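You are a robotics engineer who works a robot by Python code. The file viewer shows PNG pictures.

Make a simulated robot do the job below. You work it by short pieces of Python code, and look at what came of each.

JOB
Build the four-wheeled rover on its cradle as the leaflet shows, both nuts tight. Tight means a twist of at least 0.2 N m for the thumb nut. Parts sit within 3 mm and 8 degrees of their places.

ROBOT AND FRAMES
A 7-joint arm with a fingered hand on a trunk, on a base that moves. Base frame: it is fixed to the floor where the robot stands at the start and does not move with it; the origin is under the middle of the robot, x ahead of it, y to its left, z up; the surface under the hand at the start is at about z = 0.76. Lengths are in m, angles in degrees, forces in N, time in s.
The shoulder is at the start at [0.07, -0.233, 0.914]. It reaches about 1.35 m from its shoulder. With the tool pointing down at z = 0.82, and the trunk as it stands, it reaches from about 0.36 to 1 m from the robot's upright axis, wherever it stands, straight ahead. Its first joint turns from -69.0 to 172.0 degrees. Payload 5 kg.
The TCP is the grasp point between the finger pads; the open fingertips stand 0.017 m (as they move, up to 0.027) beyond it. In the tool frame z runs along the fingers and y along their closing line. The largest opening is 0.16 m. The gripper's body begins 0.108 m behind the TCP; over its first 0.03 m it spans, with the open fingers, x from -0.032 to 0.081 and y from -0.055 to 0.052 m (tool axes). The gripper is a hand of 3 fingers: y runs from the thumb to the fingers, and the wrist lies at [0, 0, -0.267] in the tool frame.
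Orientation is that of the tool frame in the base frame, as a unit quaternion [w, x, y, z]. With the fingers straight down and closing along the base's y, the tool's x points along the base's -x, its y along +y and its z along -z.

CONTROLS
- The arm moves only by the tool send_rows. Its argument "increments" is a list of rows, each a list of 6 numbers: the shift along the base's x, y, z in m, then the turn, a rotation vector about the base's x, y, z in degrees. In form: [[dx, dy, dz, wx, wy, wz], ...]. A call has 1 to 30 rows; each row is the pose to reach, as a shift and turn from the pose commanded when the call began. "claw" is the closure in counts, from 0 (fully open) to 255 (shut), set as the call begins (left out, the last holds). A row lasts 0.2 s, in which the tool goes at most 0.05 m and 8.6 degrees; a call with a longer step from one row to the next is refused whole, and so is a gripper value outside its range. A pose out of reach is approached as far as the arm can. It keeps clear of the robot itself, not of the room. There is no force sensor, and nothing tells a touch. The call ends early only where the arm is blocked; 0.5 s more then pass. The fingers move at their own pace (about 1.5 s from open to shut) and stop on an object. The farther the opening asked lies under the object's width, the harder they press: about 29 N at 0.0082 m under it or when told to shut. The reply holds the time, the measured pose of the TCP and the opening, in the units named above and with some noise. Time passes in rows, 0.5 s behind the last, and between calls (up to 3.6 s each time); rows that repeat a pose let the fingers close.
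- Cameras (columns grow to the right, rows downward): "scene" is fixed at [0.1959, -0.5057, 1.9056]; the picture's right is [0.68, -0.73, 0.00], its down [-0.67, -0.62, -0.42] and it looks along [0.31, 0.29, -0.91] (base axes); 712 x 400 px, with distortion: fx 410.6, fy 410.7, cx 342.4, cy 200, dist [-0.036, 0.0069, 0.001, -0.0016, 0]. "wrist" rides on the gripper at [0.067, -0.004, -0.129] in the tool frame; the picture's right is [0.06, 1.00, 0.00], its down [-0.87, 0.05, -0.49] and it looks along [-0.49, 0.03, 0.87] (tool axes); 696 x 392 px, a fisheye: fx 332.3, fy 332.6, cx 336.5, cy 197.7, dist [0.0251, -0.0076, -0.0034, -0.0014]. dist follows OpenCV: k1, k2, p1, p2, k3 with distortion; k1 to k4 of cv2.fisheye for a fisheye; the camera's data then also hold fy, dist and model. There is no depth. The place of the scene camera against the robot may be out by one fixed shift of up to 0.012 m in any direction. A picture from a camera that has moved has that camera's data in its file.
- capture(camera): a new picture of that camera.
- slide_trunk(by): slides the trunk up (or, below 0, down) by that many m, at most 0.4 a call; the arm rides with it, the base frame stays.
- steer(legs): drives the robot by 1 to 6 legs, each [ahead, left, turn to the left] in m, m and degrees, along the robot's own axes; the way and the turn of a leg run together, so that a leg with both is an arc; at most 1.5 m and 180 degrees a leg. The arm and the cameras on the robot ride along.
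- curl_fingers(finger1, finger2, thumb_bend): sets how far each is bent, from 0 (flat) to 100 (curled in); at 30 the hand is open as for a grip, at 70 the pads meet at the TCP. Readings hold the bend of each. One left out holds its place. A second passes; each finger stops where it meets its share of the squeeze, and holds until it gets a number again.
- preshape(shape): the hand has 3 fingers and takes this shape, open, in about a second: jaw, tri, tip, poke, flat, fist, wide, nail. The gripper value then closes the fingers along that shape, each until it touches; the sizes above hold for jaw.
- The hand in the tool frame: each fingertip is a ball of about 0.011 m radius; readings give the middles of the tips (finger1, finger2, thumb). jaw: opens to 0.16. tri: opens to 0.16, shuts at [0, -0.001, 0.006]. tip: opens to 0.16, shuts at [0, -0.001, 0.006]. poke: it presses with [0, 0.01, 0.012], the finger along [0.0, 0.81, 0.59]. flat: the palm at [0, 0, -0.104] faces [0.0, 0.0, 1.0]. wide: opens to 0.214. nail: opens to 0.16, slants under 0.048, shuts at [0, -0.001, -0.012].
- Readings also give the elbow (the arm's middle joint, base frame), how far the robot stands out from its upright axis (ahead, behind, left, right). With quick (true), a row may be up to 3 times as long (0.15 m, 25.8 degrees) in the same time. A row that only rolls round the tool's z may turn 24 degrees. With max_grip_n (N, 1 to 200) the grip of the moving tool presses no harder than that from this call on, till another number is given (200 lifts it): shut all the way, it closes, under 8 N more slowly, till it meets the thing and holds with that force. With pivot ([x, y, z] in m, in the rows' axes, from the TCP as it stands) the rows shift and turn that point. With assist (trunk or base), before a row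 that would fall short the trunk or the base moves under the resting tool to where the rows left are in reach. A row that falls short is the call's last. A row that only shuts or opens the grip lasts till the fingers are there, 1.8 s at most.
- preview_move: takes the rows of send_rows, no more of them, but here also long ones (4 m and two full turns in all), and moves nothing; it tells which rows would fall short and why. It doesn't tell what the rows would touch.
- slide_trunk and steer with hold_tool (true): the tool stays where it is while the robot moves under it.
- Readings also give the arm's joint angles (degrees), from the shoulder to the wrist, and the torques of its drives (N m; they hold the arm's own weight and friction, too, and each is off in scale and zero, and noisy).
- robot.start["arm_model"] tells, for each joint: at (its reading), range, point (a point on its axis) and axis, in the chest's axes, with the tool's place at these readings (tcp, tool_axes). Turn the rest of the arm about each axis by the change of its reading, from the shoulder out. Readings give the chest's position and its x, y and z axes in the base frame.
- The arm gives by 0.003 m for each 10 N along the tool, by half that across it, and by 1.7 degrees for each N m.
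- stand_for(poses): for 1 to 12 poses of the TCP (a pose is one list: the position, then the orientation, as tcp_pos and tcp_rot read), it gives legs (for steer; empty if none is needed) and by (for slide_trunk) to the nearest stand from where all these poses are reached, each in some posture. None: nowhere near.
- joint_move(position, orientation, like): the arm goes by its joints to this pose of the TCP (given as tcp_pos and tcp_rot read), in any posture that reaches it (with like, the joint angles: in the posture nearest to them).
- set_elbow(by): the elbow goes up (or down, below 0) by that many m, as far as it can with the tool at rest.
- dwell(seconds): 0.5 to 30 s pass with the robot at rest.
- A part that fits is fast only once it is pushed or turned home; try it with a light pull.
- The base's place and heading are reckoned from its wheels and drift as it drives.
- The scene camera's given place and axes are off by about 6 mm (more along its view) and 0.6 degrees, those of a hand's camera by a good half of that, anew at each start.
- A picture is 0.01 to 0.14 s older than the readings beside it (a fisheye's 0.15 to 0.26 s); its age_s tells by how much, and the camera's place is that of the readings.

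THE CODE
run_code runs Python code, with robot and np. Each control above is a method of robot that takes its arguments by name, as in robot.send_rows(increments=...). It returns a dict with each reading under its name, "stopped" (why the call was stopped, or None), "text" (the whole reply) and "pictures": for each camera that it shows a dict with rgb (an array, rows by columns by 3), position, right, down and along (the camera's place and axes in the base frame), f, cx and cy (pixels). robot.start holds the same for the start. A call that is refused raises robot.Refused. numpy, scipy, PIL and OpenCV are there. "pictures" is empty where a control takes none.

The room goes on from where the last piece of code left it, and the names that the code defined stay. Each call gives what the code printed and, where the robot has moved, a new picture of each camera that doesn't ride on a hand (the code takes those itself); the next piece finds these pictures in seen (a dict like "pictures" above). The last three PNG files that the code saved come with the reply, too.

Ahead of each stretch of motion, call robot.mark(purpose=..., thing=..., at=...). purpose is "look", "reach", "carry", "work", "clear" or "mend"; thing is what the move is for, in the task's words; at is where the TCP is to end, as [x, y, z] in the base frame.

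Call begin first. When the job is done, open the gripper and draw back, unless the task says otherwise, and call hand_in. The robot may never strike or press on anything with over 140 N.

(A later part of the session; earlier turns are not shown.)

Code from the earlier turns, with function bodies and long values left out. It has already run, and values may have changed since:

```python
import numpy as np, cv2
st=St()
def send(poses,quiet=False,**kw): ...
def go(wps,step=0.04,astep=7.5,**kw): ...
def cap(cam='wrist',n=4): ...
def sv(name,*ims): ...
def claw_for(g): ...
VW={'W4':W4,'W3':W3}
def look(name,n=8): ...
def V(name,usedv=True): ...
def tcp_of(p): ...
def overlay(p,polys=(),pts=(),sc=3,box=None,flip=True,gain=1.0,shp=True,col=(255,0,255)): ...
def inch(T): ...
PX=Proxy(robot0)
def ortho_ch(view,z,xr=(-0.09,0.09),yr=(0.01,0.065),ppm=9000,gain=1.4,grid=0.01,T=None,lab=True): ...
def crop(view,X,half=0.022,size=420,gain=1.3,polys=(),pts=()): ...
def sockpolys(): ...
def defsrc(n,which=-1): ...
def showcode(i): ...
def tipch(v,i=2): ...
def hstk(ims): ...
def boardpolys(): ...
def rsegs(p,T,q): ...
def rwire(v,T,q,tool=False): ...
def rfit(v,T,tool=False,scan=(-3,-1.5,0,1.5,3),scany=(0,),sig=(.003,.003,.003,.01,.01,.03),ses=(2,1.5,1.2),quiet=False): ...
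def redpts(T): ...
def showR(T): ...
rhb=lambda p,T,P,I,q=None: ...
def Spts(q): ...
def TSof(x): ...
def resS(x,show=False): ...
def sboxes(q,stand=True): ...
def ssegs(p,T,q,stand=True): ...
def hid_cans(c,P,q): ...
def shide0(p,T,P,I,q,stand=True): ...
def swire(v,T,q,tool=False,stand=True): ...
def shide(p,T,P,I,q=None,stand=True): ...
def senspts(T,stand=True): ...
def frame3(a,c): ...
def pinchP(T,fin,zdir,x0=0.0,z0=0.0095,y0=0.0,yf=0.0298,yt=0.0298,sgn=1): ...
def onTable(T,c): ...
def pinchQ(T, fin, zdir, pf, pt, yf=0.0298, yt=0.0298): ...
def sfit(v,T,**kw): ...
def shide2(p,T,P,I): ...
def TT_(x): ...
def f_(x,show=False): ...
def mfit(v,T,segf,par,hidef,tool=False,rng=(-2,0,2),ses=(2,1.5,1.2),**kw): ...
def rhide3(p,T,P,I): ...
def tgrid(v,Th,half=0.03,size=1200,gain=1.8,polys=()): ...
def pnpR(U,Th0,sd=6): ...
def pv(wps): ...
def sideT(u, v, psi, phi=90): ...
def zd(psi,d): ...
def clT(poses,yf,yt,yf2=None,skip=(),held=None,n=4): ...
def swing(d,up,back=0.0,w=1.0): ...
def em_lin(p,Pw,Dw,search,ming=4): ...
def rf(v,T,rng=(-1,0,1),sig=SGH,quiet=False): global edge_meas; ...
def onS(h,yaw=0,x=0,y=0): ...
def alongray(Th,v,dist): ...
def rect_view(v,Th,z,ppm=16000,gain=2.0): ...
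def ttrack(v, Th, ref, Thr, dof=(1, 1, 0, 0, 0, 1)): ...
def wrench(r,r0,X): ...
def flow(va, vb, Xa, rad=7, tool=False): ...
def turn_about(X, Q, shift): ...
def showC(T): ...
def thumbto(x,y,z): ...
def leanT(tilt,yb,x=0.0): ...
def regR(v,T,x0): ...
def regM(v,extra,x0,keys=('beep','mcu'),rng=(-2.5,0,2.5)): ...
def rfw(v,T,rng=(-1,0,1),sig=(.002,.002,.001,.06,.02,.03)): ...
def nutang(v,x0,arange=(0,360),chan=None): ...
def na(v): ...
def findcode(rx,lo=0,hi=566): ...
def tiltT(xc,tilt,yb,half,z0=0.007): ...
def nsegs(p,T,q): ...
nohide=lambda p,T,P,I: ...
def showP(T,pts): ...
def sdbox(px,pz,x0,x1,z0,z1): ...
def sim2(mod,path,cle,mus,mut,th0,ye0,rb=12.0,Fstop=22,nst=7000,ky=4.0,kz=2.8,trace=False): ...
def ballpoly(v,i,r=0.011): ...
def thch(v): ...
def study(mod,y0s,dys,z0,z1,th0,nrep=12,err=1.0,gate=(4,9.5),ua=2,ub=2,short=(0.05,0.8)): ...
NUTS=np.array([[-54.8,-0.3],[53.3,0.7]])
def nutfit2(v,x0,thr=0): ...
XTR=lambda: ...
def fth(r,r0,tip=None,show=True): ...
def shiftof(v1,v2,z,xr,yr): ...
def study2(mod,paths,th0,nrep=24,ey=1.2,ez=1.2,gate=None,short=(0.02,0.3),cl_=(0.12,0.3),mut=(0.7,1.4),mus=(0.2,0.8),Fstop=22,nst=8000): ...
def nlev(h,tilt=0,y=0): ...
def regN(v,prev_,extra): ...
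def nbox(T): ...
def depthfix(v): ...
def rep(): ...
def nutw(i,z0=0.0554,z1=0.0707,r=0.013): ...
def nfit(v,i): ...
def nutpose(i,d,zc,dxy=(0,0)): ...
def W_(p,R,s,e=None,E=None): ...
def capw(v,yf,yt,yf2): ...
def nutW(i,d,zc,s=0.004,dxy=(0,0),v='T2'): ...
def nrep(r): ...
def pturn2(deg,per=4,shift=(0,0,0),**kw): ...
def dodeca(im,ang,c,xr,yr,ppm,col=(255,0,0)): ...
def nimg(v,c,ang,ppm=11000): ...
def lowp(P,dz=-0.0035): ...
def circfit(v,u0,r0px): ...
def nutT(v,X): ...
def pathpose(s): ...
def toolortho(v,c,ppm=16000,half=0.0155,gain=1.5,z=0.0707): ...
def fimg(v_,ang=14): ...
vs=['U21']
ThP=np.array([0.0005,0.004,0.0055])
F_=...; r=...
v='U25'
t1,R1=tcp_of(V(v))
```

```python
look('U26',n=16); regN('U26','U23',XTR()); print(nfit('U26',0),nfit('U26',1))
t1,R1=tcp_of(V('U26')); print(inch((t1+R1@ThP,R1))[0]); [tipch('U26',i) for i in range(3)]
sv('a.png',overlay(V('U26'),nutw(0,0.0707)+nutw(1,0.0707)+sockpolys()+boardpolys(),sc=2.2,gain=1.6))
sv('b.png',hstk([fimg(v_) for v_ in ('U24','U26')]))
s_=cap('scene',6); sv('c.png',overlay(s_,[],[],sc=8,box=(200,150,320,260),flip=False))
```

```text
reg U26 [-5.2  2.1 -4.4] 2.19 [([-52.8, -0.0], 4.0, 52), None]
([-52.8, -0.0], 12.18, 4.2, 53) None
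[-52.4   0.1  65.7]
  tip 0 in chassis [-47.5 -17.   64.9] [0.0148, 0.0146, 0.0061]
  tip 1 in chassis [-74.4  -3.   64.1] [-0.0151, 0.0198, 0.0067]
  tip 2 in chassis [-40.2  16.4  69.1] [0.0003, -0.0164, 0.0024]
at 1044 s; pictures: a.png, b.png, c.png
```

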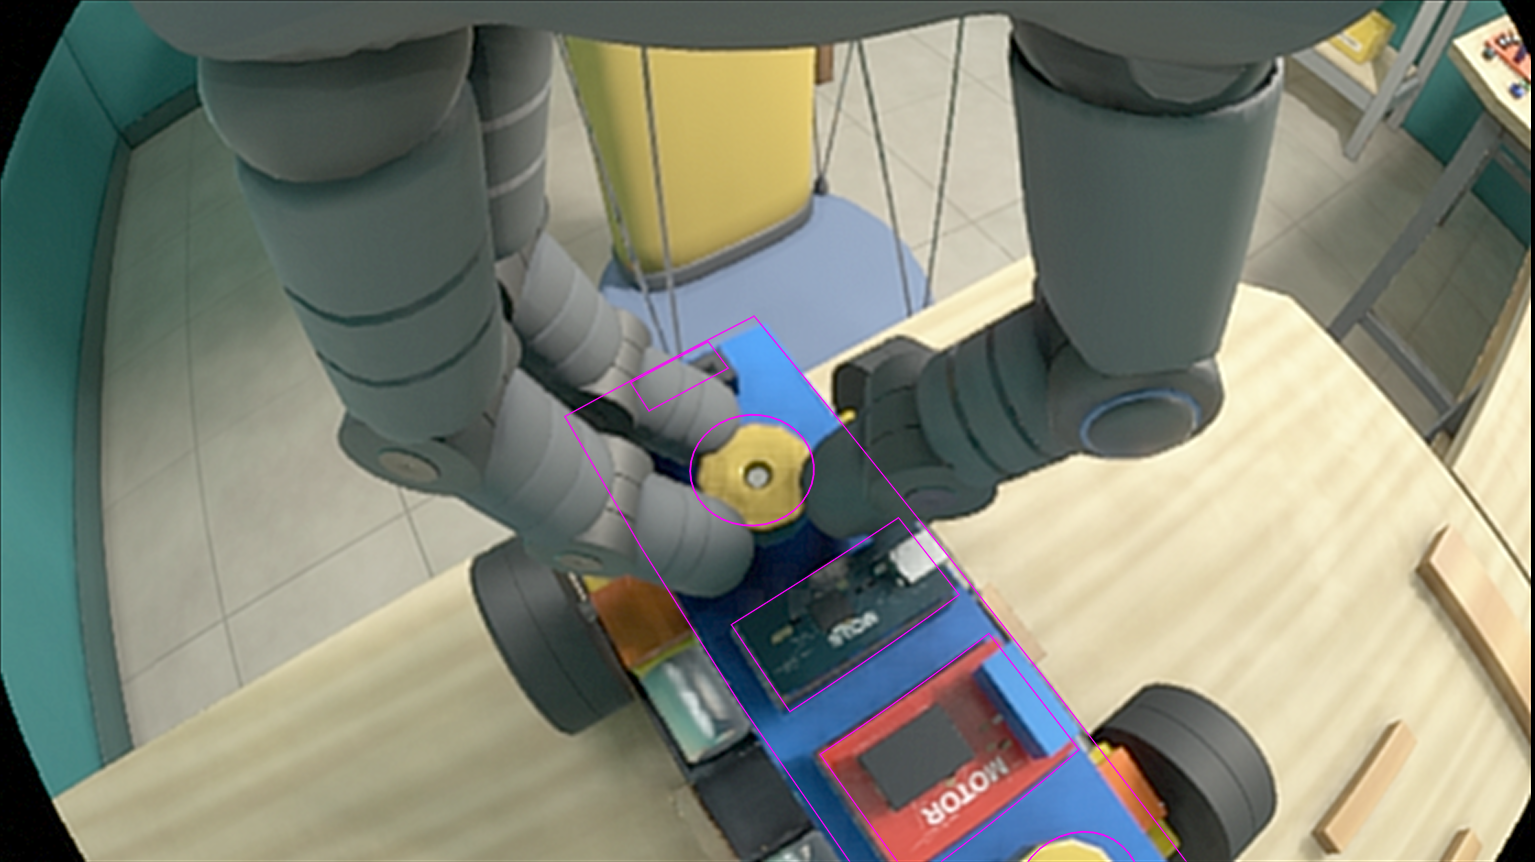

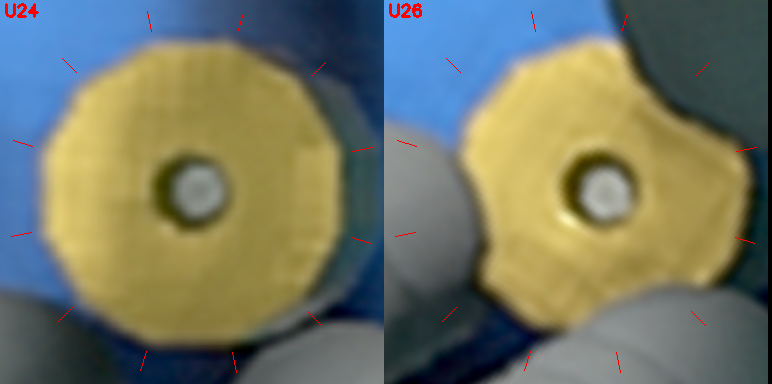

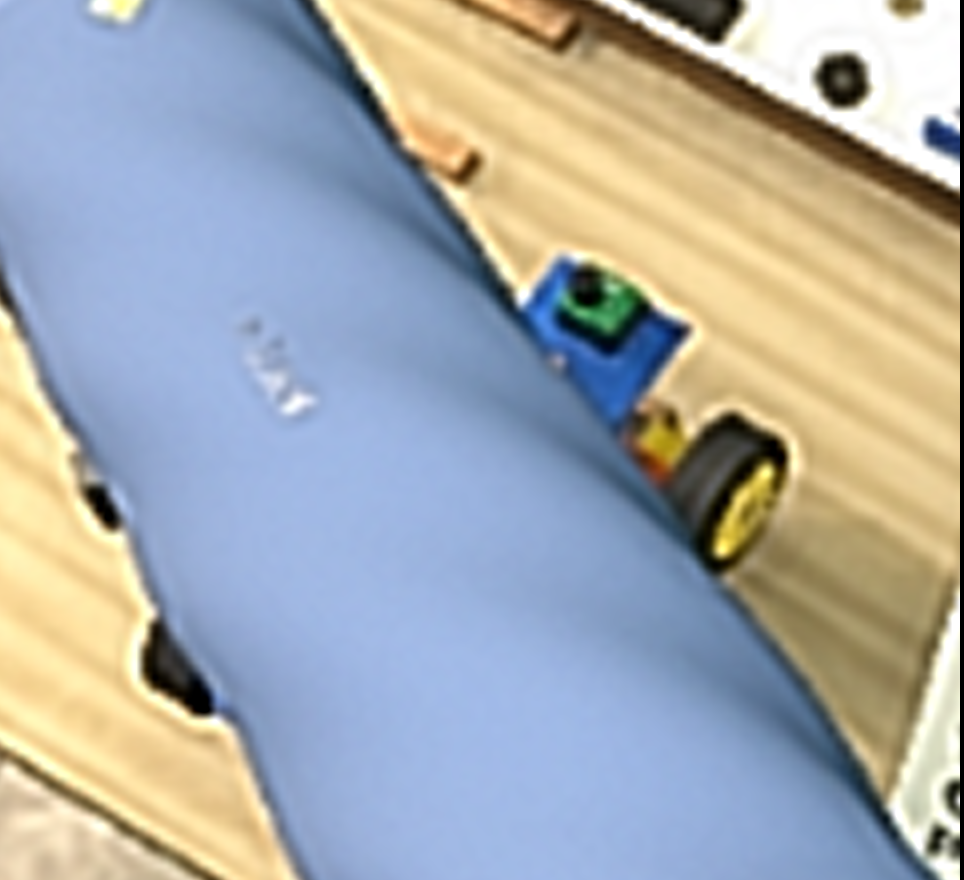

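```python
PX.mark(purpose='reach',thing='front thumb nut, hold for one more stroke',at=nutpose(0,175,69.3)[0].tolist())
r=send([(st.p.copy(),st.R.copy()),(st.p+[0,0,0.005],st.R.copy())],claw=claw_for(0.021),quiet=True); F_=nrep(r)
r=go([nutW(0,160,75,0.006,v='U11'),nutW(0,175,73,0.004,v='U11')],astep=8.4,claw=claw_for(0.027),quiet=True); F_=nrep(r); rfree=r
look('U27',n=12); regN('U27','U11',XTR()); t1,R1=tcp_of(V('U27')); print(inch((t1+R1@ThP,R1)))
sv('a.png',overlay(V('U27'),nutw(0,0.0707)+sockpolys()+boardpolys(),sc=2.2,gain=1.6))
sv('b.png',hstk([fimg(v_) for v_ in ('U24','U27')]))
```

```text
F [-4.9 -0.1  8. ] tw 0.4 J7 -75.3 [[18.0, 6.0], [20.0, 7.0], [-17.0, 3.0]] [ 5.3 -2.5  2.7]
 F [-0.1 -0.2  0.6] tw 0.04 J7 -107.9 [[24.0, 7.0], [25.0, 6.0], [-25.0, 5.0]] [ 2.  -1.2  2.7]
 reg U27 [-6.3 -1.5 -2.2] 0.4 [([-54.8, -0.3], 5.2, 135), None]
(array([-55.6,   0.5,  71.7]), array([-1.7974e+02, -3.0000e-02, -5.9800e+00]))
at 1046 s; pictures: scene, a.png, b.png
```

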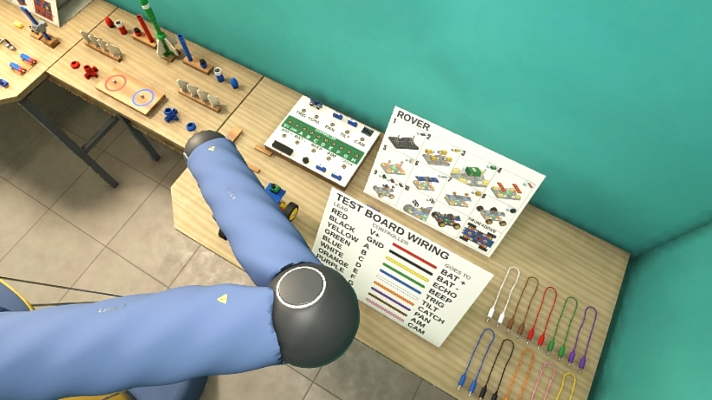

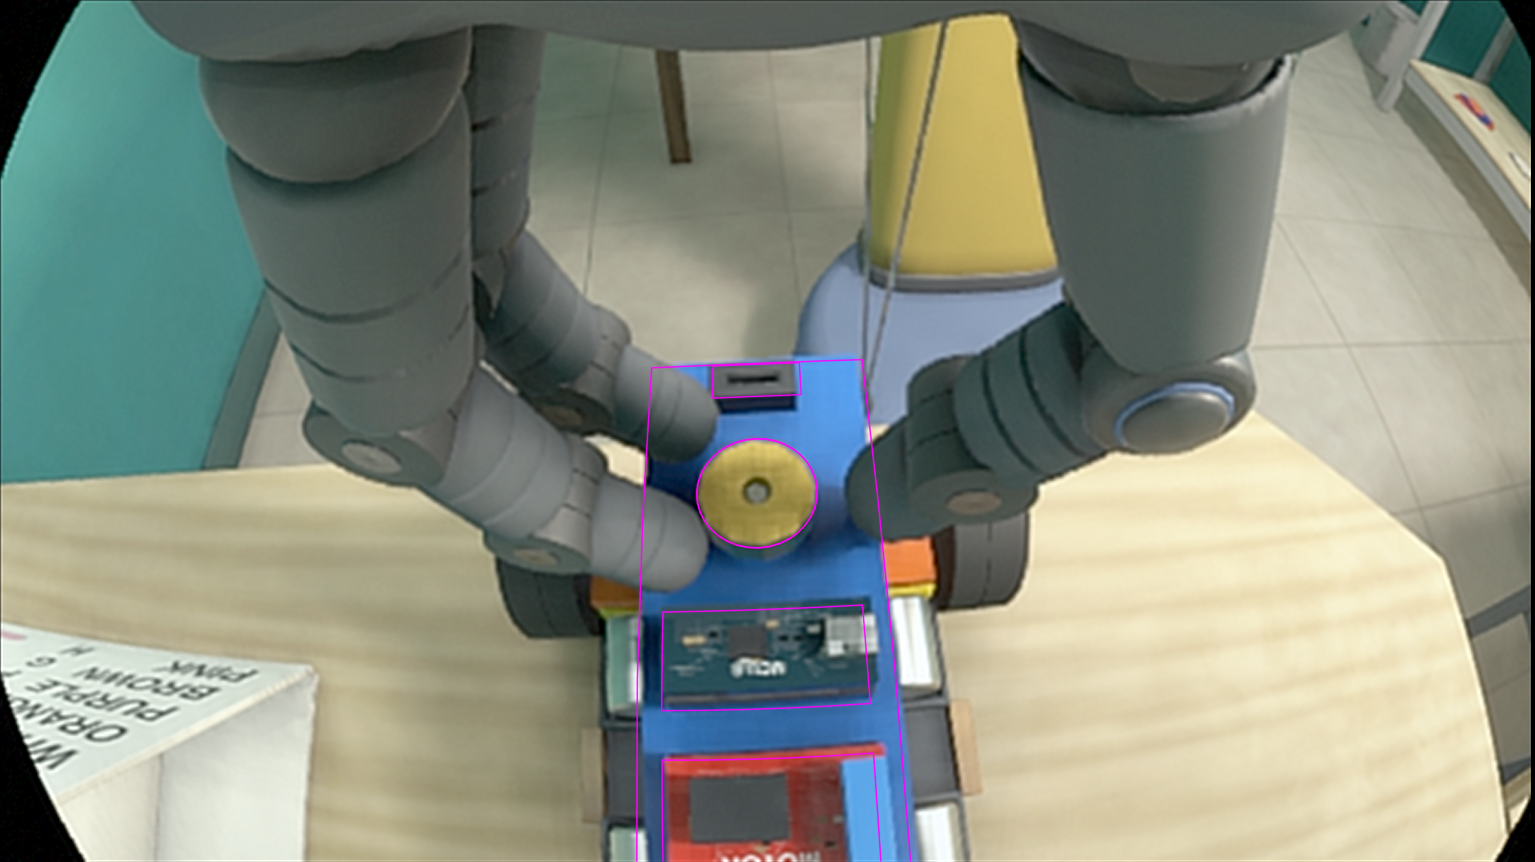

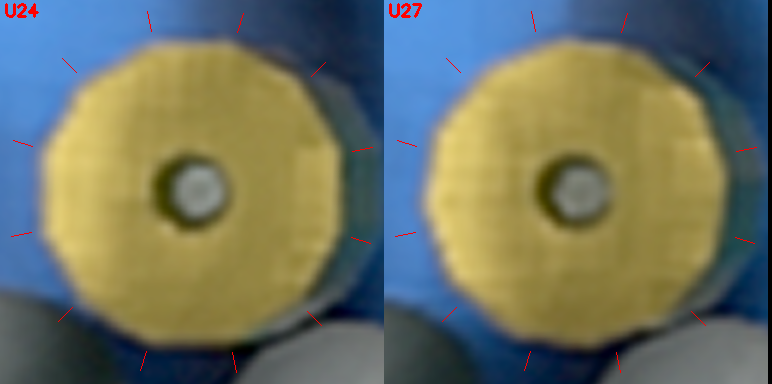

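```python
for n in ['nutpose','nutW','W_','pturn2','nrep','send','nfit','regN','rest','look']:
    try:
        print(defsrc(n))
    except Exception as e:
        print(n,'ERR',e)
    print('-----')
```

```text
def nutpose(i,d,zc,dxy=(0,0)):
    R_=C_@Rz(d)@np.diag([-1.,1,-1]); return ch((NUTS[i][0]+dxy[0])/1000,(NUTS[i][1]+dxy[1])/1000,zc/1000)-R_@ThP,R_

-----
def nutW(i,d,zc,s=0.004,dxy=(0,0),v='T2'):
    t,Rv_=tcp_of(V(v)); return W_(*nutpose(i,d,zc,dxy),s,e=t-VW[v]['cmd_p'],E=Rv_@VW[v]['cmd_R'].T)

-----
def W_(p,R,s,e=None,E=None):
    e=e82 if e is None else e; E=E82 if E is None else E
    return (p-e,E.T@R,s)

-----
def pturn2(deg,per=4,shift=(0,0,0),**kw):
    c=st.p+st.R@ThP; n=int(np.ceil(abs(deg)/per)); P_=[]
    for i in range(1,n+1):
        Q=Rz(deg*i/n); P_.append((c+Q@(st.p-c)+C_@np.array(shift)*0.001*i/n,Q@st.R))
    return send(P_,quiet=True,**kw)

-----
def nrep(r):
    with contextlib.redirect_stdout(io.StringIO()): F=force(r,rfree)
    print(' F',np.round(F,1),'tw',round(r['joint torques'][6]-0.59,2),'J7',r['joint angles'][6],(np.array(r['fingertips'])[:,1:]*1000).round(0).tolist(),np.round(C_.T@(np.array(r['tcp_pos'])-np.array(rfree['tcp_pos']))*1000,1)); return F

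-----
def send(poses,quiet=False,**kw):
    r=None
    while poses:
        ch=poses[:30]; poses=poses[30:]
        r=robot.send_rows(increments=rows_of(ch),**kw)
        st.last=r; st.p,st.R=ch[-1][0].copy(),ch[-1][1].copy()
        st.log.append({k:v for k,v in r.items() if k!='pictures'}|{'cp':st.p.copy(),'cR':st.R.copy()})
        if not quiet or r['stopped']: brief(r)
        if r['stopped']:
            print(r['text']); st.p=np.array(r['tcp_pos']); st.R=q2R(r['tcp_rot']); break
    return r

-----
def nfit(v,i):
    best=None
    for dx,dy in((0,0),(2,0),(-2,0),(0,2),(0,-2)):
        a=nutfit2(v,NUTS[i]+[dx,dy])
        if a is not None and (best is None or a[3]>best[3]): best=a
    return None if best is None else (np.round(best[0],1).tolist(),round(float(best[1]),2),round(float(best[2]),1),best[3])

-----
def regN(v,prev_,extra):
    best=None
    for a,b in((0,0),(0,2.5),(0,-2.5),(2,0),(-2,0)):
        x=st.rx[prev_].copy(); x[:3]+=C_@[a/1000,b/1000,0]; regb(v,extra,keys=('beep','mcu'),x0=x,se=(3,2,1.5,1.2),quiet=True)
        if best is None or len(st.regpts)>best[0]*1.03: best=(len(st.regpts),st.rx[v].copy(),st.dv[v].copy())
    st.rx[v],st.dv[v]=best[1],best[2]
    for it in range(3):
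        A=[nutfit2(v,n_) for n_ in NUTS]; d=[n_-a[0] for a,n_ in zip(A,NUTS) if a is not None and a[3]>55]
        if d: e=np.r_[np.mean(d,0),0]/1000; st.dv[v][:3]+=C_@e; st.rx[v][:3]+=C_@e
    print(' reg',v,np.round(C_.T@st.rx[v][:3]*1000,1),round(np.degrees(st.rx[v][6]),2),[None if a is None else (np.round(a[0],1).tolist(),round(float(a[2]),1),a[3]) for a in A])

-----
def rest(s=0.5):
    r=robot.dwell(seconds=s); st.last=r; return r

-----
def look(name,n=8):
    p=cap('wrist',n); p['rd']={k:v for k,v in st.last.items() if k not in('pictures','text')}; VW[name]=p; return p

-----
at 1046 s; pictures: none, as the robot has not moved
```

```python
print(defsrc('showcode')); print(defsrc('findcode'))
r_=findcode('pturn2\(-33',0,2000)
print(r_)
```

```text
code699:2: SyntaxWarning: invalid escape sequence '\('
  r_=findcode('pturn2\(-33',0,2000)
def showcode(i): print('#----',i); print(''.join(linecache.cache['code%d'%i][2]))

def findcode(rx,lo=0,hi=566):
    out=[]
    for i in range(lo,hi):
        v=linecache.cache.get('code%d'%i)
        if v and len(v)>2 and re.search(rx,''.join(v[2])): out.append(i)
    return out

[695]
at 1046 s; pictures: none, as the robot has not moved
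```

```python
look('U28',n=12); regN('U28','U27',XTR()); print(nfit('U28',0),nfit('U28',1))
t1,R1=tcp_of(V('U28')); print(inch((t1+R1@ThP,R1)))
sv('a.png',overlay(V('U28'),nutw(0,0.0707)+nutw(1,0.0707)+sockpolys()+boardpolys(),sc=2.2,gain=1.6))
sv('b.png',hstk([fimg(v_) for v_ in ('U24','U28')]))
print(st.last['joint angles'],st.last['joint torques'],st.last['finger_gap'])
```

```text
reg U28 [-6.  -2.5 -1.6] -0.77 [([-54.8, -0.3], 4.0, 135), None]
([-54.8, -0.3], 12.46, 4.0, 135) None
(array([-55.2,   0.5,  72.4]), array([-1.7974e+02, -2.0000e-02, -7.1800e+00]))
[102.3, 56.3, -124.2, 125.4, -66.6, -7.3, -107.9] [34.41, -9.13, 17.92, 3.8, -0.38, -0.39, 0.63] 0.0273
at 1046 s; pictures: a.png, b.png
```

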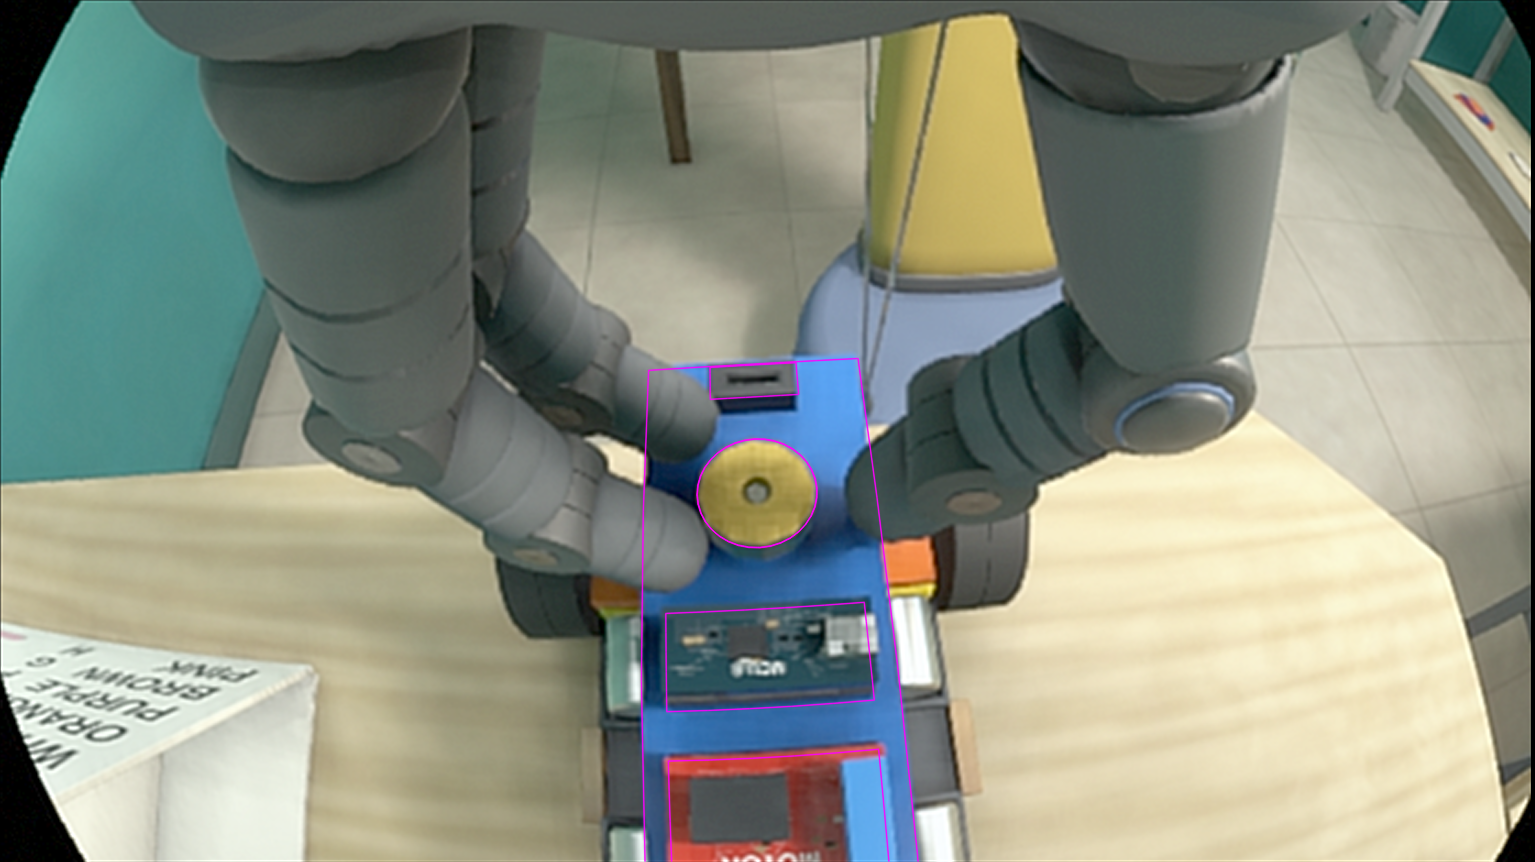

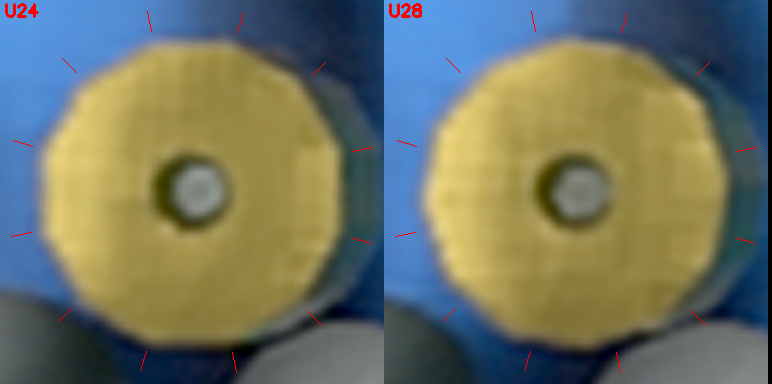

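```python
PX.mark(purpose='reach',thing='front thumb nut, hold for one more stroke',at=nutpose(0,175,69.3)[0].tolist())
r=go([nutW(0,175,68.8,0.004,v='U11')],astep=8.4,quiet=True); F_=nrep(r); rfree=r
look('U29',n=6); regN('U29','U28',XTR()); t1,R1=tcp_of(V('U29')); print(inch((t1+R1@ThP,R1))[0])
PX.mark(purpose='work',thing='tighten the front thumb nut',at=st.p.tolist())
r=send([(st.p.copy(),st.R.copy())]*2,claw=255,quiet=True); F_=nrep(r); print(r['finger_gap'],r['bend'])
if np.hypot(F_[0],F_[1])<7 and r['finger_gap']>0.007:
    r=pturn2(-33.6,8.4); F_=nrep(r); print('    ',r['finger_gap'])
look('U30',n=12); regN('U30','U26',XTR()); v='U30'; t1,R1=tcp_of(V(v)); print(inch((t1+R1@ThP,R1))[0]); [tipch(v,i) for i in range(3)]
print(nfit('U30',0))
sv('a.png',hstk([fimg(v_) for v_ in ('U28','U29','U30')]))
sv('b.png',overlay(V('U30'),nutw(0,0.0707)+nutw(1,0.0707)+sockpolys()+boardpolys(),sc=2.0,gain=1.6))
```

```text
F [ 0.5  0.2 -0.5] tw 0.02 J7 -107.9 [[24.0, 7.0], [24.0, 6.0], [-25.0, 5.0]] [-0.   0.7 -3.8]
 reg U29 [-5.8 -0.8 -0.8] 0.63 [([-54.8, -0.3], 5.2, 130), None]
[-55.4   0.6  69.9]
 F [-1.1 -0.9 -0.9] tw -0.05 J7 -107.9 [[16.0, 6.0], [17.0, 6.0], [-13.0, 3.0]] [-0.8  0.3  2.9]
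0.012 [68.0, 67.0, 68.0]
 F [ -9.2   0.7 -10.6] tw 0.34 J7 -76.2 [[11.0, 4.0], [20.0, 7.0], [-7.0, -0.0]] [ 5.6 -0.7  6.3]
     0.0096
 reg U30 [-4.   1.2 -3.1] 2.01 [None, ([53.6, 0.9], 18.5, 52)]
[-49.9  -0.1  72.7]
  tip 0 in chassis [-42.7 -14.2  73.6] [0.0148, 0.0108, 0.0044]
  tip 1 in chassis [-71.9  -2.8  70.5] [-0.0153, 0.0196, 0.0073]
  tip 2 in chassis [-43.8   8.4  78.5] [0.0002, -0.0066, -0.0001]
None
at 1050 s; pictures: scene, a.png, b.png
```

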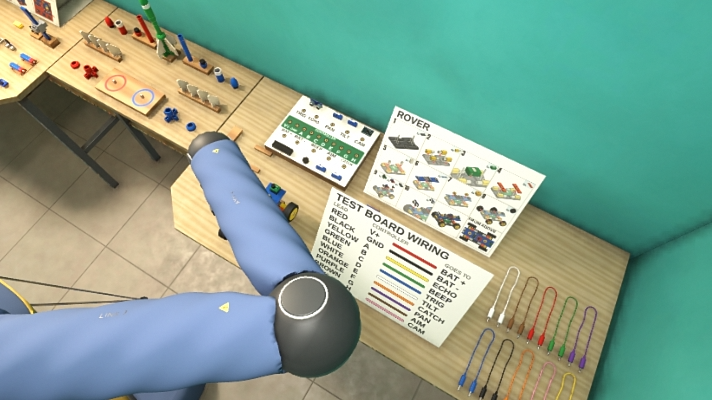

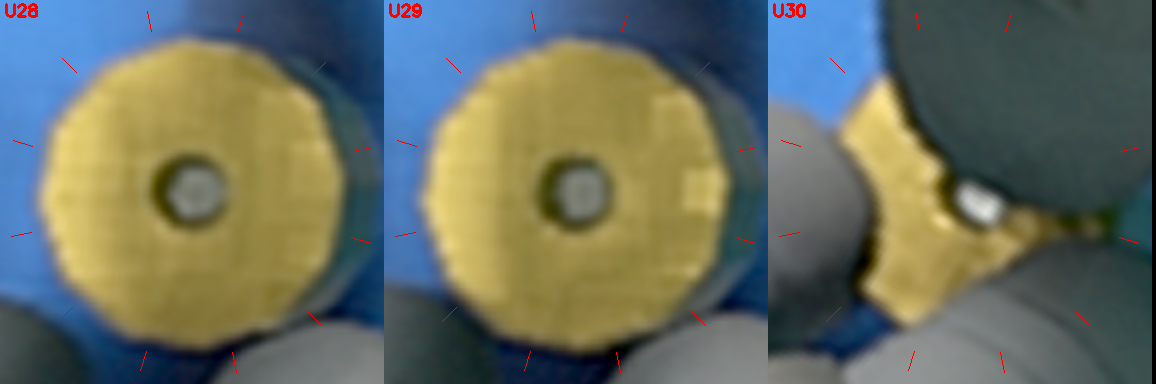

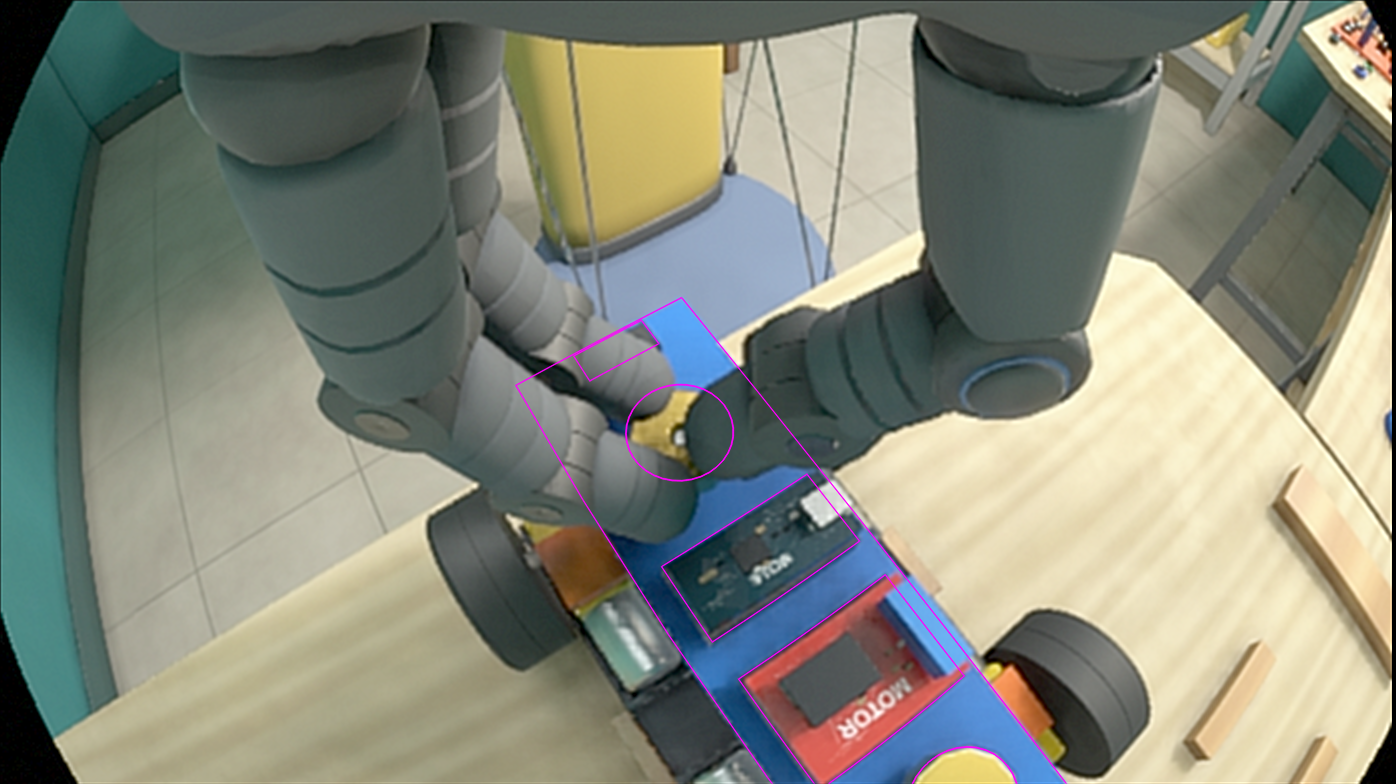

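```python
PX.mark(purpose='clear',thing='front thumb nut',at=nutpose(0,175,80)[0].tolist())
r=send([(st.p+[0,0,0.002],st.R.copy()),(st.p+[0,0,0.006],st.R.copy()),(st.p+[0,0,0.011],st.R.copy())],claw=claw_for(0.020),quiet=True); F_=nrep(r)
r=go([nutW(0,175,81,0.006,v='U11')],astep=8.4,claw=claw_for(0.026),quiet=True); F_=nrep(r); rfree=r
look('U31',n=16); regN('U31','U28',XTR()); t1,R1=tcp_of(V('U31')); print(inch((t1+R1@ThP,R1)))
print(nfit('U31',0))
sv('a.png',overlay(V('U31'),nutw(0,0.0707)+sockpolys()+boardpolys(),sc=2.2,gain=1.6))
sv('b.png',hstk([fimg(v_) for v_ in ('U29','U31')]))
```

```text
F [ 1.1 -0.6 -1.5] tw -0.01 J7 -74.8 [[21.0, 6.0], [20.0, 6.0], [-24.0, 5.0]] [ 0.5 -1.3 14.2]
 F [-0.4  0.1 -0.4] tw 0.03 J7 -107.9 [[23.0, 6.0], [23.0, 5.0], [-25.0, 5.0]] [-0.7 -1.  14. ]
 reg U31 [-4.7 -2.8 -1.8] -0.64 [([-54.8, -0.3], 3.9, 146), None]
(array([-55.7,  -0.6,  80.6]), array([-1.7965e+02,  1.0000e-01, -7.0700e+00]))
([-54.8, -0.3], 12.36, 4.0, 146)
at 1052 s; pictures: scene, a.png, b.png
```

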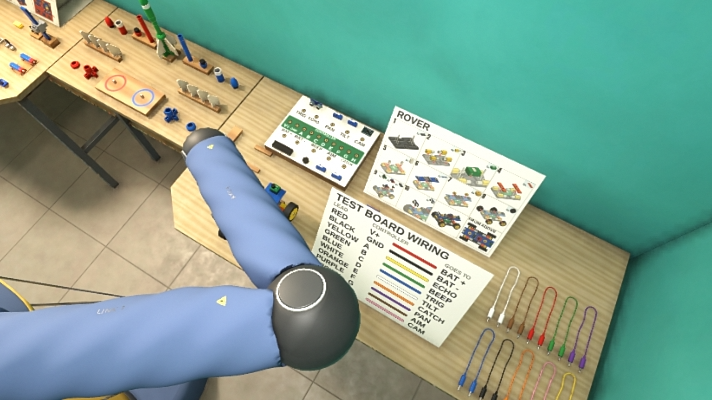

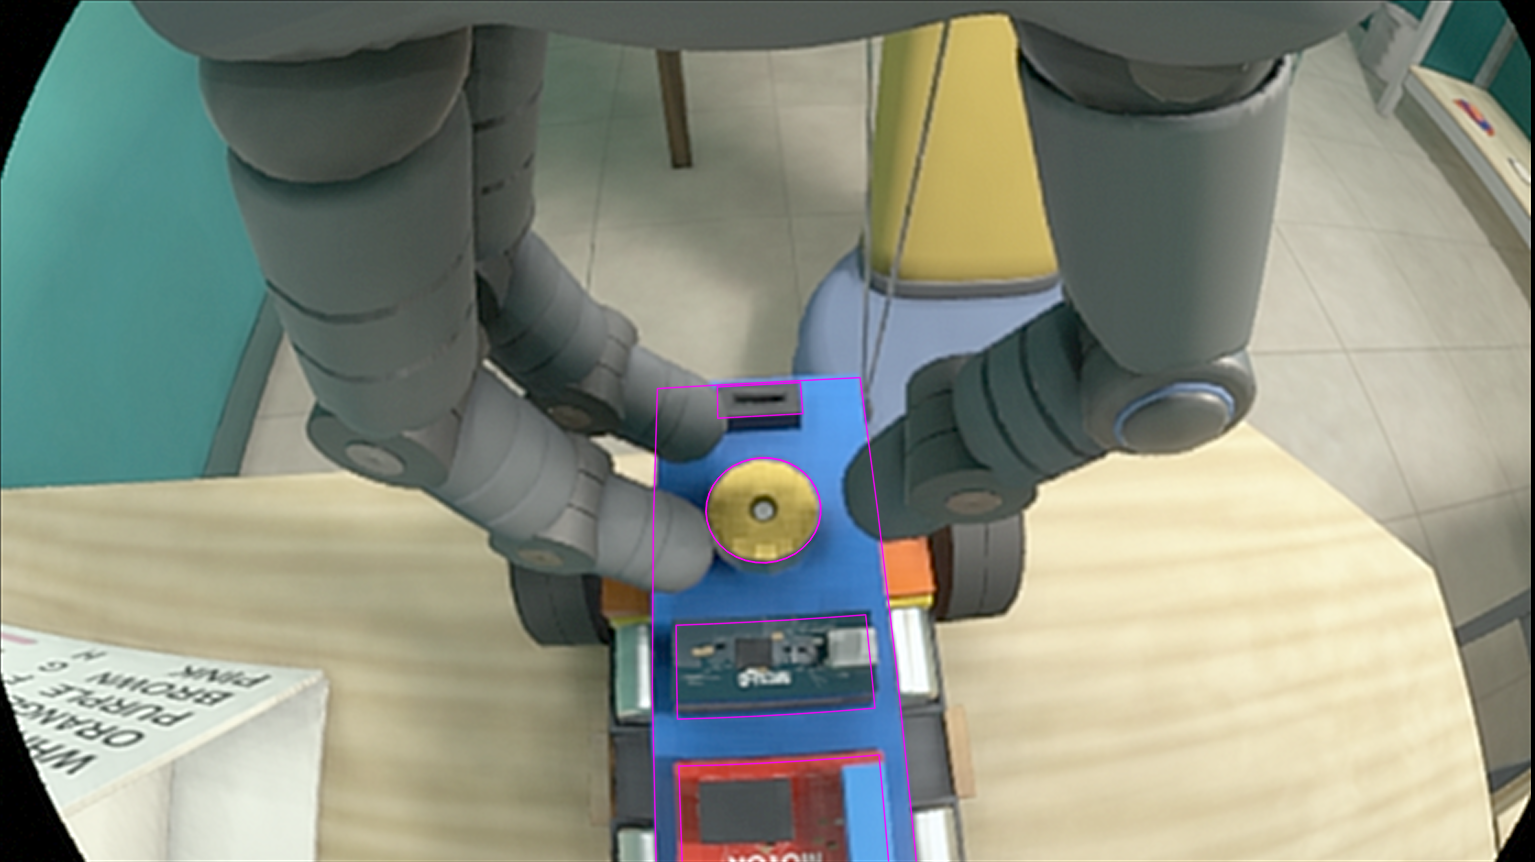

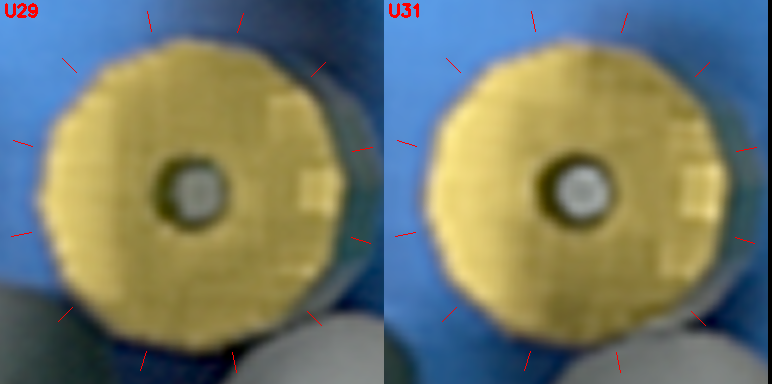

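```python
def fa(v,i):
    try:
        a=nfit(v,i)
    except Exception as e: a=None
    return None if a is None else (a[2],a[3])
for v in [k for k in VW if k[0] in 'TU' and k[1:].isdigit()]:
    rd=VW[v]['rd']
    if rd.get('time',rd.get('t',0))<900: continue
    if v not in st.dv: continue
    t1,R1=tcp_of(V(v)); a,b=inch((t1+R1@ThP,R1))
    print(v,round(rd.get('time',rd.get('t',0)),1),a,'J7',rd['joint angles'][6],'tw',round(rd['joint torques'][6]-0.59,2),'gap',rd['finger_gap'],fa(v,0),fa(v,1))
```

```text
at 1052 s; pictures: none, as the robot has not moved
```

```python
print(list(VW['U31']['rd'].keys())); print([k for k in VW][-75:])
```

```text
['stopped', 'clock', 'tcp_pos', 'tcp_rot', 'finger_gap', 'shape', 'bend', 'fingertips', 'joint angles', 'joint torques', 'elbow', "joints allow a turn about the tool's z of", 'trunk travel left (down, up)', 'robot x, y, heading', 'stands out', 'chest position', 'chest axes']
['R58', 'R59', 'R60', 'R61', 'R62', 'R63', 'R64', 'R65', 'R66', 'R67', 'R68', 'R69', 'R70', 'R71', 'R72', 'R73', 'R74', 'R75', 'R76', 'R77', 'R78', 'R79', 'R80', 'R81', 'R82', 'R83', 'T1', 'T2', 'T3', 'T4', 'T5', 'T6', 'T7', 'T8', 'T9', 'T10', 'T11', 'T12', 'T13', 'T14', 'T15', 'T16', 'T17', 'T18', 'U1', 'U2', 'U3', 'U4', 'U5', 'U6', 'U7', 'U8', 'U9', 'U10', 'U11', 'U12', 'U13', 'U14', 'U15', 'U16', 'U17', 'U18', 'U19', 'U20', 'U21', 'U22', 'U23', 'U24', 'U25', 'U26', 'U27', 'U28', 'U29', 'U30', 'U31']
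at 1052 s; pictures: none, as the robot has not moved
```

```python
for v in [k for k in VW][-53:]:
    rd=VW[v]['rd']
    if v not in st.dv: continue
    t1,R1=tcp_of(V(v)); a,b=inch((t1+R1@ThP,R1))
    print(v,round(rd['clock'],1),a,'J7',rd['joint angles'][6],'tw',round(rd['joint torques'][6]-0.59,2),'gap',rd['finger_gap'],fa(v,0),fa(v,1))
```

```text
R80 954.3 [22.5 33.8 99.6] J7 76.2 tw 0.03 gap 0.0766 (18.0, 180) (17.8, 131)
R81 956.5 [22.5 31.4 93.5] J7 76.4 tw -0.17 gap 0.0749 (18.4, 157) (17.7, 143)
R82 959.1 [ 99.9  36.4 101. ] J7 72.3 tw 0.0 gap 0.0767 None (17.4, 180)
R83 961.3 [98.8 34.6 96.4] J7 72.3 tw -0.13 gap 0.0738 None (17.9, 180)
T1 965.0 [53.5  1.8 86.3] J7 67.6 tw 0.0 gap 0.0316 None (16.4, 163)
T2 966.4 [53.2  2.8 71.9] J7 69.7 tw 0.01 gap 0.0345 None (17.2, 180)
T3 969.6 [52.1  3.2 72.1] J7 84.8 tw 0.32 gap 0.0182 None (16.1, 33)
T4 972.0 [52.3  2.8 75.1] J7 60.9 tw 0.02 gap 0.0238 None (16.5, 99)
T5 976.6 [51.4  2.4 72.9] J7 85.9 tw 0.13 gap 0.0144 None None
T6 980.2 [59.1  6.8 82.2] J7 52.2 tw 0.01 gap 0.0497 None (16.1, 180)
T7 981.2 [59.3  5.  70.6] J7 52.2 tw -0.05 gap 0.0497 None (17.1, 180)
T8 983.1 [59.9  7.6 69.6] J7 52.2 tw 0.08 gap 0.0235 None (19.9, 83)
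T9 985.2 [63.   7.  69.6] J7 52.3 tw -0.04 gap 0.0197 None (1.3, 70)
T10 986.4 [60.1  6.  68.7] J7 65.6 tw -0.01 gap 0.0207 None (16.1, 72)
T11 987.5 [60.7  2.2 69.3] J7 78.2 tw -0.07 gap 0.0204 None (17.3, 72)
T12 990.9 [53.8  2.8 85.8] J7 75.6 tw -0.01 gap 0.0225 None (17.6, 56)
T13 990.9 [54.2  3.  85.6] J7 75.6 tw -0.01 gap 0.0225 None (18.6, 55)
T14 995.6 [54.4  3.2 82. ] J7 73.7 tw 0.04 gap 0.0029 None None
T15 996.7 [53.6  3.4 79.1] J7 86.8 tw 0.01 gap 0.0069 None None
T16 997.8 [54.3  2.4 78.8] J7 99.4 tw 0.48 gap 0.0059 (0.1, 40) None
T17 997.8 [54.3  2.4 78.8] J7 99.4 tw 0.48 gap 0.0059 (0.4, 40) None
T18 1000.3 [53.1  2.3 84.2] J7 73.8 tw 0.0 gap 0.0288 None (17.6, 161)
U1 1006.1 [-55.   -4.   86.1] J7 -102.5 tw 0.04 gap 0.0344 (0.5, 180) None
U2 1007.6 [-55.6  -2.4  70.5] J7 -103.4 tw -0.01 gap 0.0344 (29.4, 180) None
U3 1009.1 [-52.6  -2.2  73.8] J7 -103.6 tw 0.02 gap 0.0131 None None
U4 1011.0 [-51.5  -0.1  76.6] J7 -92.7 tw 0.22 gap 0.0144 None None
U5 1011.9 [-51.8  -1.3  76.5] J7 -81.2 tw 0.24 gap 0.0145 None None
U6 1012.9 [-52.   -1.9  73.9] J7 -69.3 tw 0.37 gap 0.0152 None (17.5, 99)
U7 1014.0 [-52.5  -2.5  74.5] J7 -57.0 tw 0.29 gap 0.0141 None (17.2, 180)
U8 1015.7 [-51.5  -2.   73.8] J7 -47.5 tw 0.27 gap 0.0154 None (17.4, 180)
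U9 1016.7 [-51.3  -3.8  73.6] J7 -37.4 tw 0.26 gap 0.0153 None (18.1, 180)
U10 1020.9 [-53.9  -0.9  84. ] J7 -106.6 tw 0.03 gap 0.033 (13.7, 180) None
U11 1022.2 [-54.7  -0.1  69.8] J7 -106.9 tw -0.02 gap 0.033 (14.3, 180) None
U12 1023.9 [-53.7  -0.8  69. ] J7 -107.0 tw 0.01 gap 0.0188 (13.0, 54) None
U13 1024.6 [-53.9  -0.3  68.9] J7 -102.9 tw -0.14 gap 0.0184 (13.2, 54) None
U14 1025.5 [-53.8  -0.4  69.7] J7 -98.1 tw 0.16 gap 0.0181 (14.4, 48) None
U15 1026.3 [-53.4  -0.5  69.9] J7 -94.3 tw 0.09 gap 0.0179 (14.5, 48) None
U16 1027.0 [-52.8  -0.6  70.5] J7 -89.6 tw 0.01 gap 0.018 (14.5, 43) None
U17 1030.9 [-53.2   0.9  68.3] J7 -108.0 tw 0.01 gap 0.0125 None None
U18 1032.8 [-52.9   0.6  68.9] J7 -99.2 tw 0.16 gap 0.0103 None None
U19 1034.7 [-52.3  -0.2  69.3] J7 -90.3 tw 0.13 gap 0.0111 None None
U20 1034.7 [-52.3  -0.2  69.3] J7 -90.3 tw 0.13 gap 0.0111 None None
U21 1035.3 [-52.8   0.2  69.4] J7 -90.2 tw 0.05 gap 0.0108 None None
U22 1037.1 [-51.9   0.3  69.8] J7 -80.6 tw 0.24 gap 0.0098 None None
U23 1038.9 [-52.   -0.4  68.3] J7 -70.8 tw 0.24 gap 0.0099 None (18.2, 93)
U24 1041.1 [-55.2  -0.   68.2] J7 -108.2 tw -0.02 gap 0.0259 (15.2, 139) None
U25 1043.5 [-51.8  -6.1  71.3] J7 -75.8 tw 0.56 gap 0.0144 (15.3, 45) (25.2, 84)
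U26 1043.5 [-52.4   0.1  65.7] J7 -75.8 tw 0.56 gap 0.0144 (4.2, 53) None
U27 1046.3 [-55.6   0.5  71.7] J7 -107.9 tw 0.04 gap 0.0273 (5.3, 135) None
U28 1046.3 [-55.2   0.5  72.4] J7 -107.9 tw 0.04 gap 0.0273 (4.0, 135) None
U29 1047.0 [-55.4   0.6  69.9] J7 -107.9 tw 0.02 gap 0.027 (5.3, 130) None
U30 1049.9 [-49.9  -0.1  72.7] J7 -76.2 tw 0.34 gap 0.0096 None (18.5, 53)
U31 1052.2 [-55.7  -0.6  80.6] J7 -107.9 tw 0.03 gap 0.0264 (4.0, 146) None
at 1052 s; pictures: none, as the robot has not moved
```

```python
import time
t0=time.time(); H_=[]
for v in VW:
    rd=VW[v].get('rd')
    if not rd or v not in st.dv or 'clock' not in rd: continue
    if rd['clock']<380 or rd['clock']>960: continue
    a0=fa(v,0); a1=fa(v,1)
    a0=a0[0] if a0 and a0[1]>100 else None; a1=a1[0] if a1 and a1[1]>100 else None
    if a0 is None and a1 is None: continue
    H_.append((v,round(rd['clock']),a0,a1))
    if time.time()-t0>200: break
print('; '.join('%s %d %s %s'%(v,t,'-' if a is None else round(a),'-' if b is None else round(b)) for v,t,a,b in H_))
```

```text
P2 525 - 15; M12 380 25 -; M13 382 - 29; M14 384 - 30; M19 392 - 14; M21 396 - 6; M25 403 12 -; M27 409 14 -; M33 428 - 18; M37 435 24 -; M38 436 13 -; N3 453 12 2; N4 454 - 1; N5 456 - 2; N6 457 14 2; N7 461 - 2; N8 463 - 2; N10 470 - 2; N12 479 - 2; N14 488 - 2; N16 497 - 2; N18 509 18 -; N21 514 - 3; N22 516 - 3; P0 518 27 3; WC1 536 - 3; WC2 537 - 2; WC3 539 - 0; WC4 540 - 30; WC5 542 - 30; WC6 544 - 2; WC7 545 - 2; WC8 547 - 2; WC9 548 - 2; WC10 550 - 2; WC11 552 - 3; WC12 554 - 30; WC13 555 - 1; WC14 556 - 0; WC15 558 - 2; WD8 628 - 10; WD9 631 - 12; WD10 632 - 7; Q5b 650 28 3; Q15 668 28 -; Q16 669 28 -; Q17 671 28 -; Q17b 671 28 -; Q18 672 28 -; Q19 674 28 -; Q20 675 28 4; Q21 677 28 4; Q21b 677 28 4; Q22 679 28 4; Q23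 680 28 4; Q24 681 28 4; Q25 684 28 -; Q26 686 1 -; G12 713 - 11; G13 715 - 11; G14 717 - 10; G15 719 - 12; G16 721 - 10; G17 722 - 12; G18 726 14 11; G19 727 5 11; G20 729 10 13; G21 729 8 13; G22 729 8 13; G23 729 8 13; G24 752 10 13; G25 752 9 13; G26 753 7 13; G27 756 13 13; G28 758 16 13; G29 760 15 13; G30 761 13 14; G31 763 13 15; G32 766 12 14; G33 768 15 14; G34 771 - 14; G35 773 12 14; G36 776 16 14; G37 776 16 14; G38 778 13 14; G39 779 11 14; G40 782 13 14; R1 783 24 15; R9 800 12 15; R23 839 11 13; R24 842 12 14; R25 843 11 13; R26 845 - 13; R27 847 - 14; R28 849 12 14; R29 850 12 14; R30 852 - 13; R31 853 - 12; R32 855 - 13; R33 855 15 14; R34 855 15 16; R35 865 15 16; R36 865 15 15; R37 872 - 17; R38 874 16 15; R39 876 16 16; R40 880 - 16; R41 882 - 16; R42 886 - 17; R43 886 - 17; R44 888 - 17; R45 888 - 17; R46 889 - 16
at 1052 s; pictures: none, as the robot has not moved
```

```python
print(findcode("'R82'|'R83'",0,2000)); print(defsrc('thumbto')); print(defsrc('rep')); print(defsrc('go')); print(defsrc('plan'))
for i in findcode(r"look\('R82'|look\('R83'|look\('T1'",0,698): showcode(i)
```

```text
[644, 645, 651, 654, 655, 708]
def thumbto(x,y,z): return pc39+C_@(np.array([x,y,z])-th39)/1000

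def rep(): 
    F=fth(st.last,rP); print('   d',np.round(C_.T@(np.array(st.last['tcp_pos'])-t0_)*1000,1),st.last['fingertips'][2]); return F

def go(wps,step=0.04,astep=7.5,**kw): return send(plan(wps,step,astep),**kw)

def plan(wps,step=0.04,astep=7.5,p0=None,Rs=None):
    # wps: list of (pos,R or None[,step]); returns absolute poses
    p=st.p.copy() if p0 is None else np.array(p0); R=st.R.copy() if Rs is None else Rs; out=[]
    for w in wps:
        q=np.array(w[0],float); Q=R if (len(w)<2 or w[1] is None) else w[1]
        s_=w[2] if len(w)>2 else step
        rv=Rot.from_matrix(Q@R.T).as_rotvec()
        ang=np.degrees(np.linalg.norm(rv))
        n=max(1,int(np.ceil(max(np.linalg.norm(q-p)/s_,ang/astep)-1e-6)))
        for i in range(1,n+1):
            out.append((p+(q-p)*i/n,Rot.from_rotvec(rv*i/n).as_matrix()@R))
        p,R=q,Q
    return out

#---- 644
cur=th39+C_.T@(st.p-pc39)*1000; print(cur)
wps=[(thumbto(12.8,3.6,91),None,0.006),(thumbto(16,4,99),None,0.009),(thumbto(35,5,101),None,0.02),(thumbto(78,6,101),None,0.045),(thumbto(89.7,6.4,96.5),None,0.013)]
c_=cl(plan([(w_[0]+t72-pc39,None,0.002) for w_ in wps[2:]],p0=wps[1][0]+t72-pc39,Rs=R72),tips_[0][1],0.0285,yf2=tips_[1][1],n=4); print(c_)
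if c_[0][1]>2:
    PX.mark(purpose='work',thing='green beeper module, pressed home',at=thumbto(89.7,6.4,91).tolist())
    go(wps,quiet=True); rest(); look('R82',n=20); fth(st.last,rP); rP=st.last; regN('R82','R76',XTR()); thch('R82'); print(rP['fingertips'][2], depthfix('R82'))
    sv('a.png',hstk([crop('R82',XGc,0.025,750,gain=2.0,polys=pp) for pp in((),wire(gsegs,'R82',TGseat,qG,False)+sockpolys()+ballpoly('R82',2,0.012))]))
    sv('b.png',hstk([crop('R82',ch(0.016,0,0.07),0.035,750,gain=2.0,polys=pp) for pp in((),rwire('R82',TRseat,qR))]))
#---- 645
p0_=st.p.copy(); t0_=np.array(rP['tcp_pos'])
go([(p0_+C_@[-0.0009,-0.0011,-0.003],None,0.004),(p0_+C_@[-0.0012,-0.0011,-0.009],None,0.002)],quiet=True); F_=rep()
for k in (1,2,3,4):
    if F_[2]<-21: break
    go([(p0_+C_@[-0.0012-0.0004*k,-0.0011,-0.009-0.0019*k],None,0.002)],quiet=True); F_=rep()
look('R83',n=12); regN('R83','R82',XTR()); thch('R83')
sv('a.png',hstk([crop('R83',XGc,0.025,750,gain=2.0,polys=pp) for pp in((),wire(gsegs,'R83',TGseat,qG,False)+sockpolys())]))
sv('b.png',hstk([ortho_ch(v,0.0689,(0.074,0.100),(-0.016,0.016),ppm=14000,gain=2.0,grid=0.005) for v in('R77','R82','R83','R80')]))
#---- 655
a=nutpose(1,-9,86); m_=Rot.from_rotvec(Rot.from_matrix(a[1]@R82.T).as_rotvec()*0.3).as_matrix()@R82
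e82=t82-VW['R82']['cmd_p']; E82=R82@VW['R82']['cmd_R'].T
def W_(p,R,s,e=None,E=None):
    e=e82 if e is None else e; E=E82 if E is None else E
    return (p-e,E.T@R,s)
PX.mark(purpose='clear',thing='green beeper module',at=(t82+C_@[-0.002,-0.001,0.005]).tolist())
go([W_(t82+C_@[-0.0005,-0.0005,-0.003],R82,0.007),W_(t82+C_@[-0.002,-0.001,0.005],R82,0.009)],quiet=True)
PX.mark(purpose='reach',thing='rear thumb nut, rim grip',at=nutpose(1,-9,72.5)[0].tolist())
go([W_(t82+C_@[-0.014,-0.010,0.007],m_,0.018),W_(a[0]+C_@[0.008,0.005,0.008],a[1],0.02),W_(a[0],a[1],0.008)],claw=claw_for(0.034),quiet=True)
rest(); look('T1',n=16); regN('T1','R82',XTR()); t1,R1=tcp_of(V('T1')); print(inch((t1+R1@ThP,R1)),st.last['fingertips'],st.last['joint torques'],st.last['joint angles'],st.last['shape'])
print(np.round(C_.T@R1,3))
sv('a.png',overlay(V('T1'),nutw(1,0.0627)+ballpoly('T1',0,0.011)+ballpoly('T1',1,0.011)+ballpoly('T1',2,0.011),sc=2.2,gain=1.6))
at 1052 s; pictures: none, as the robot has not moved
```

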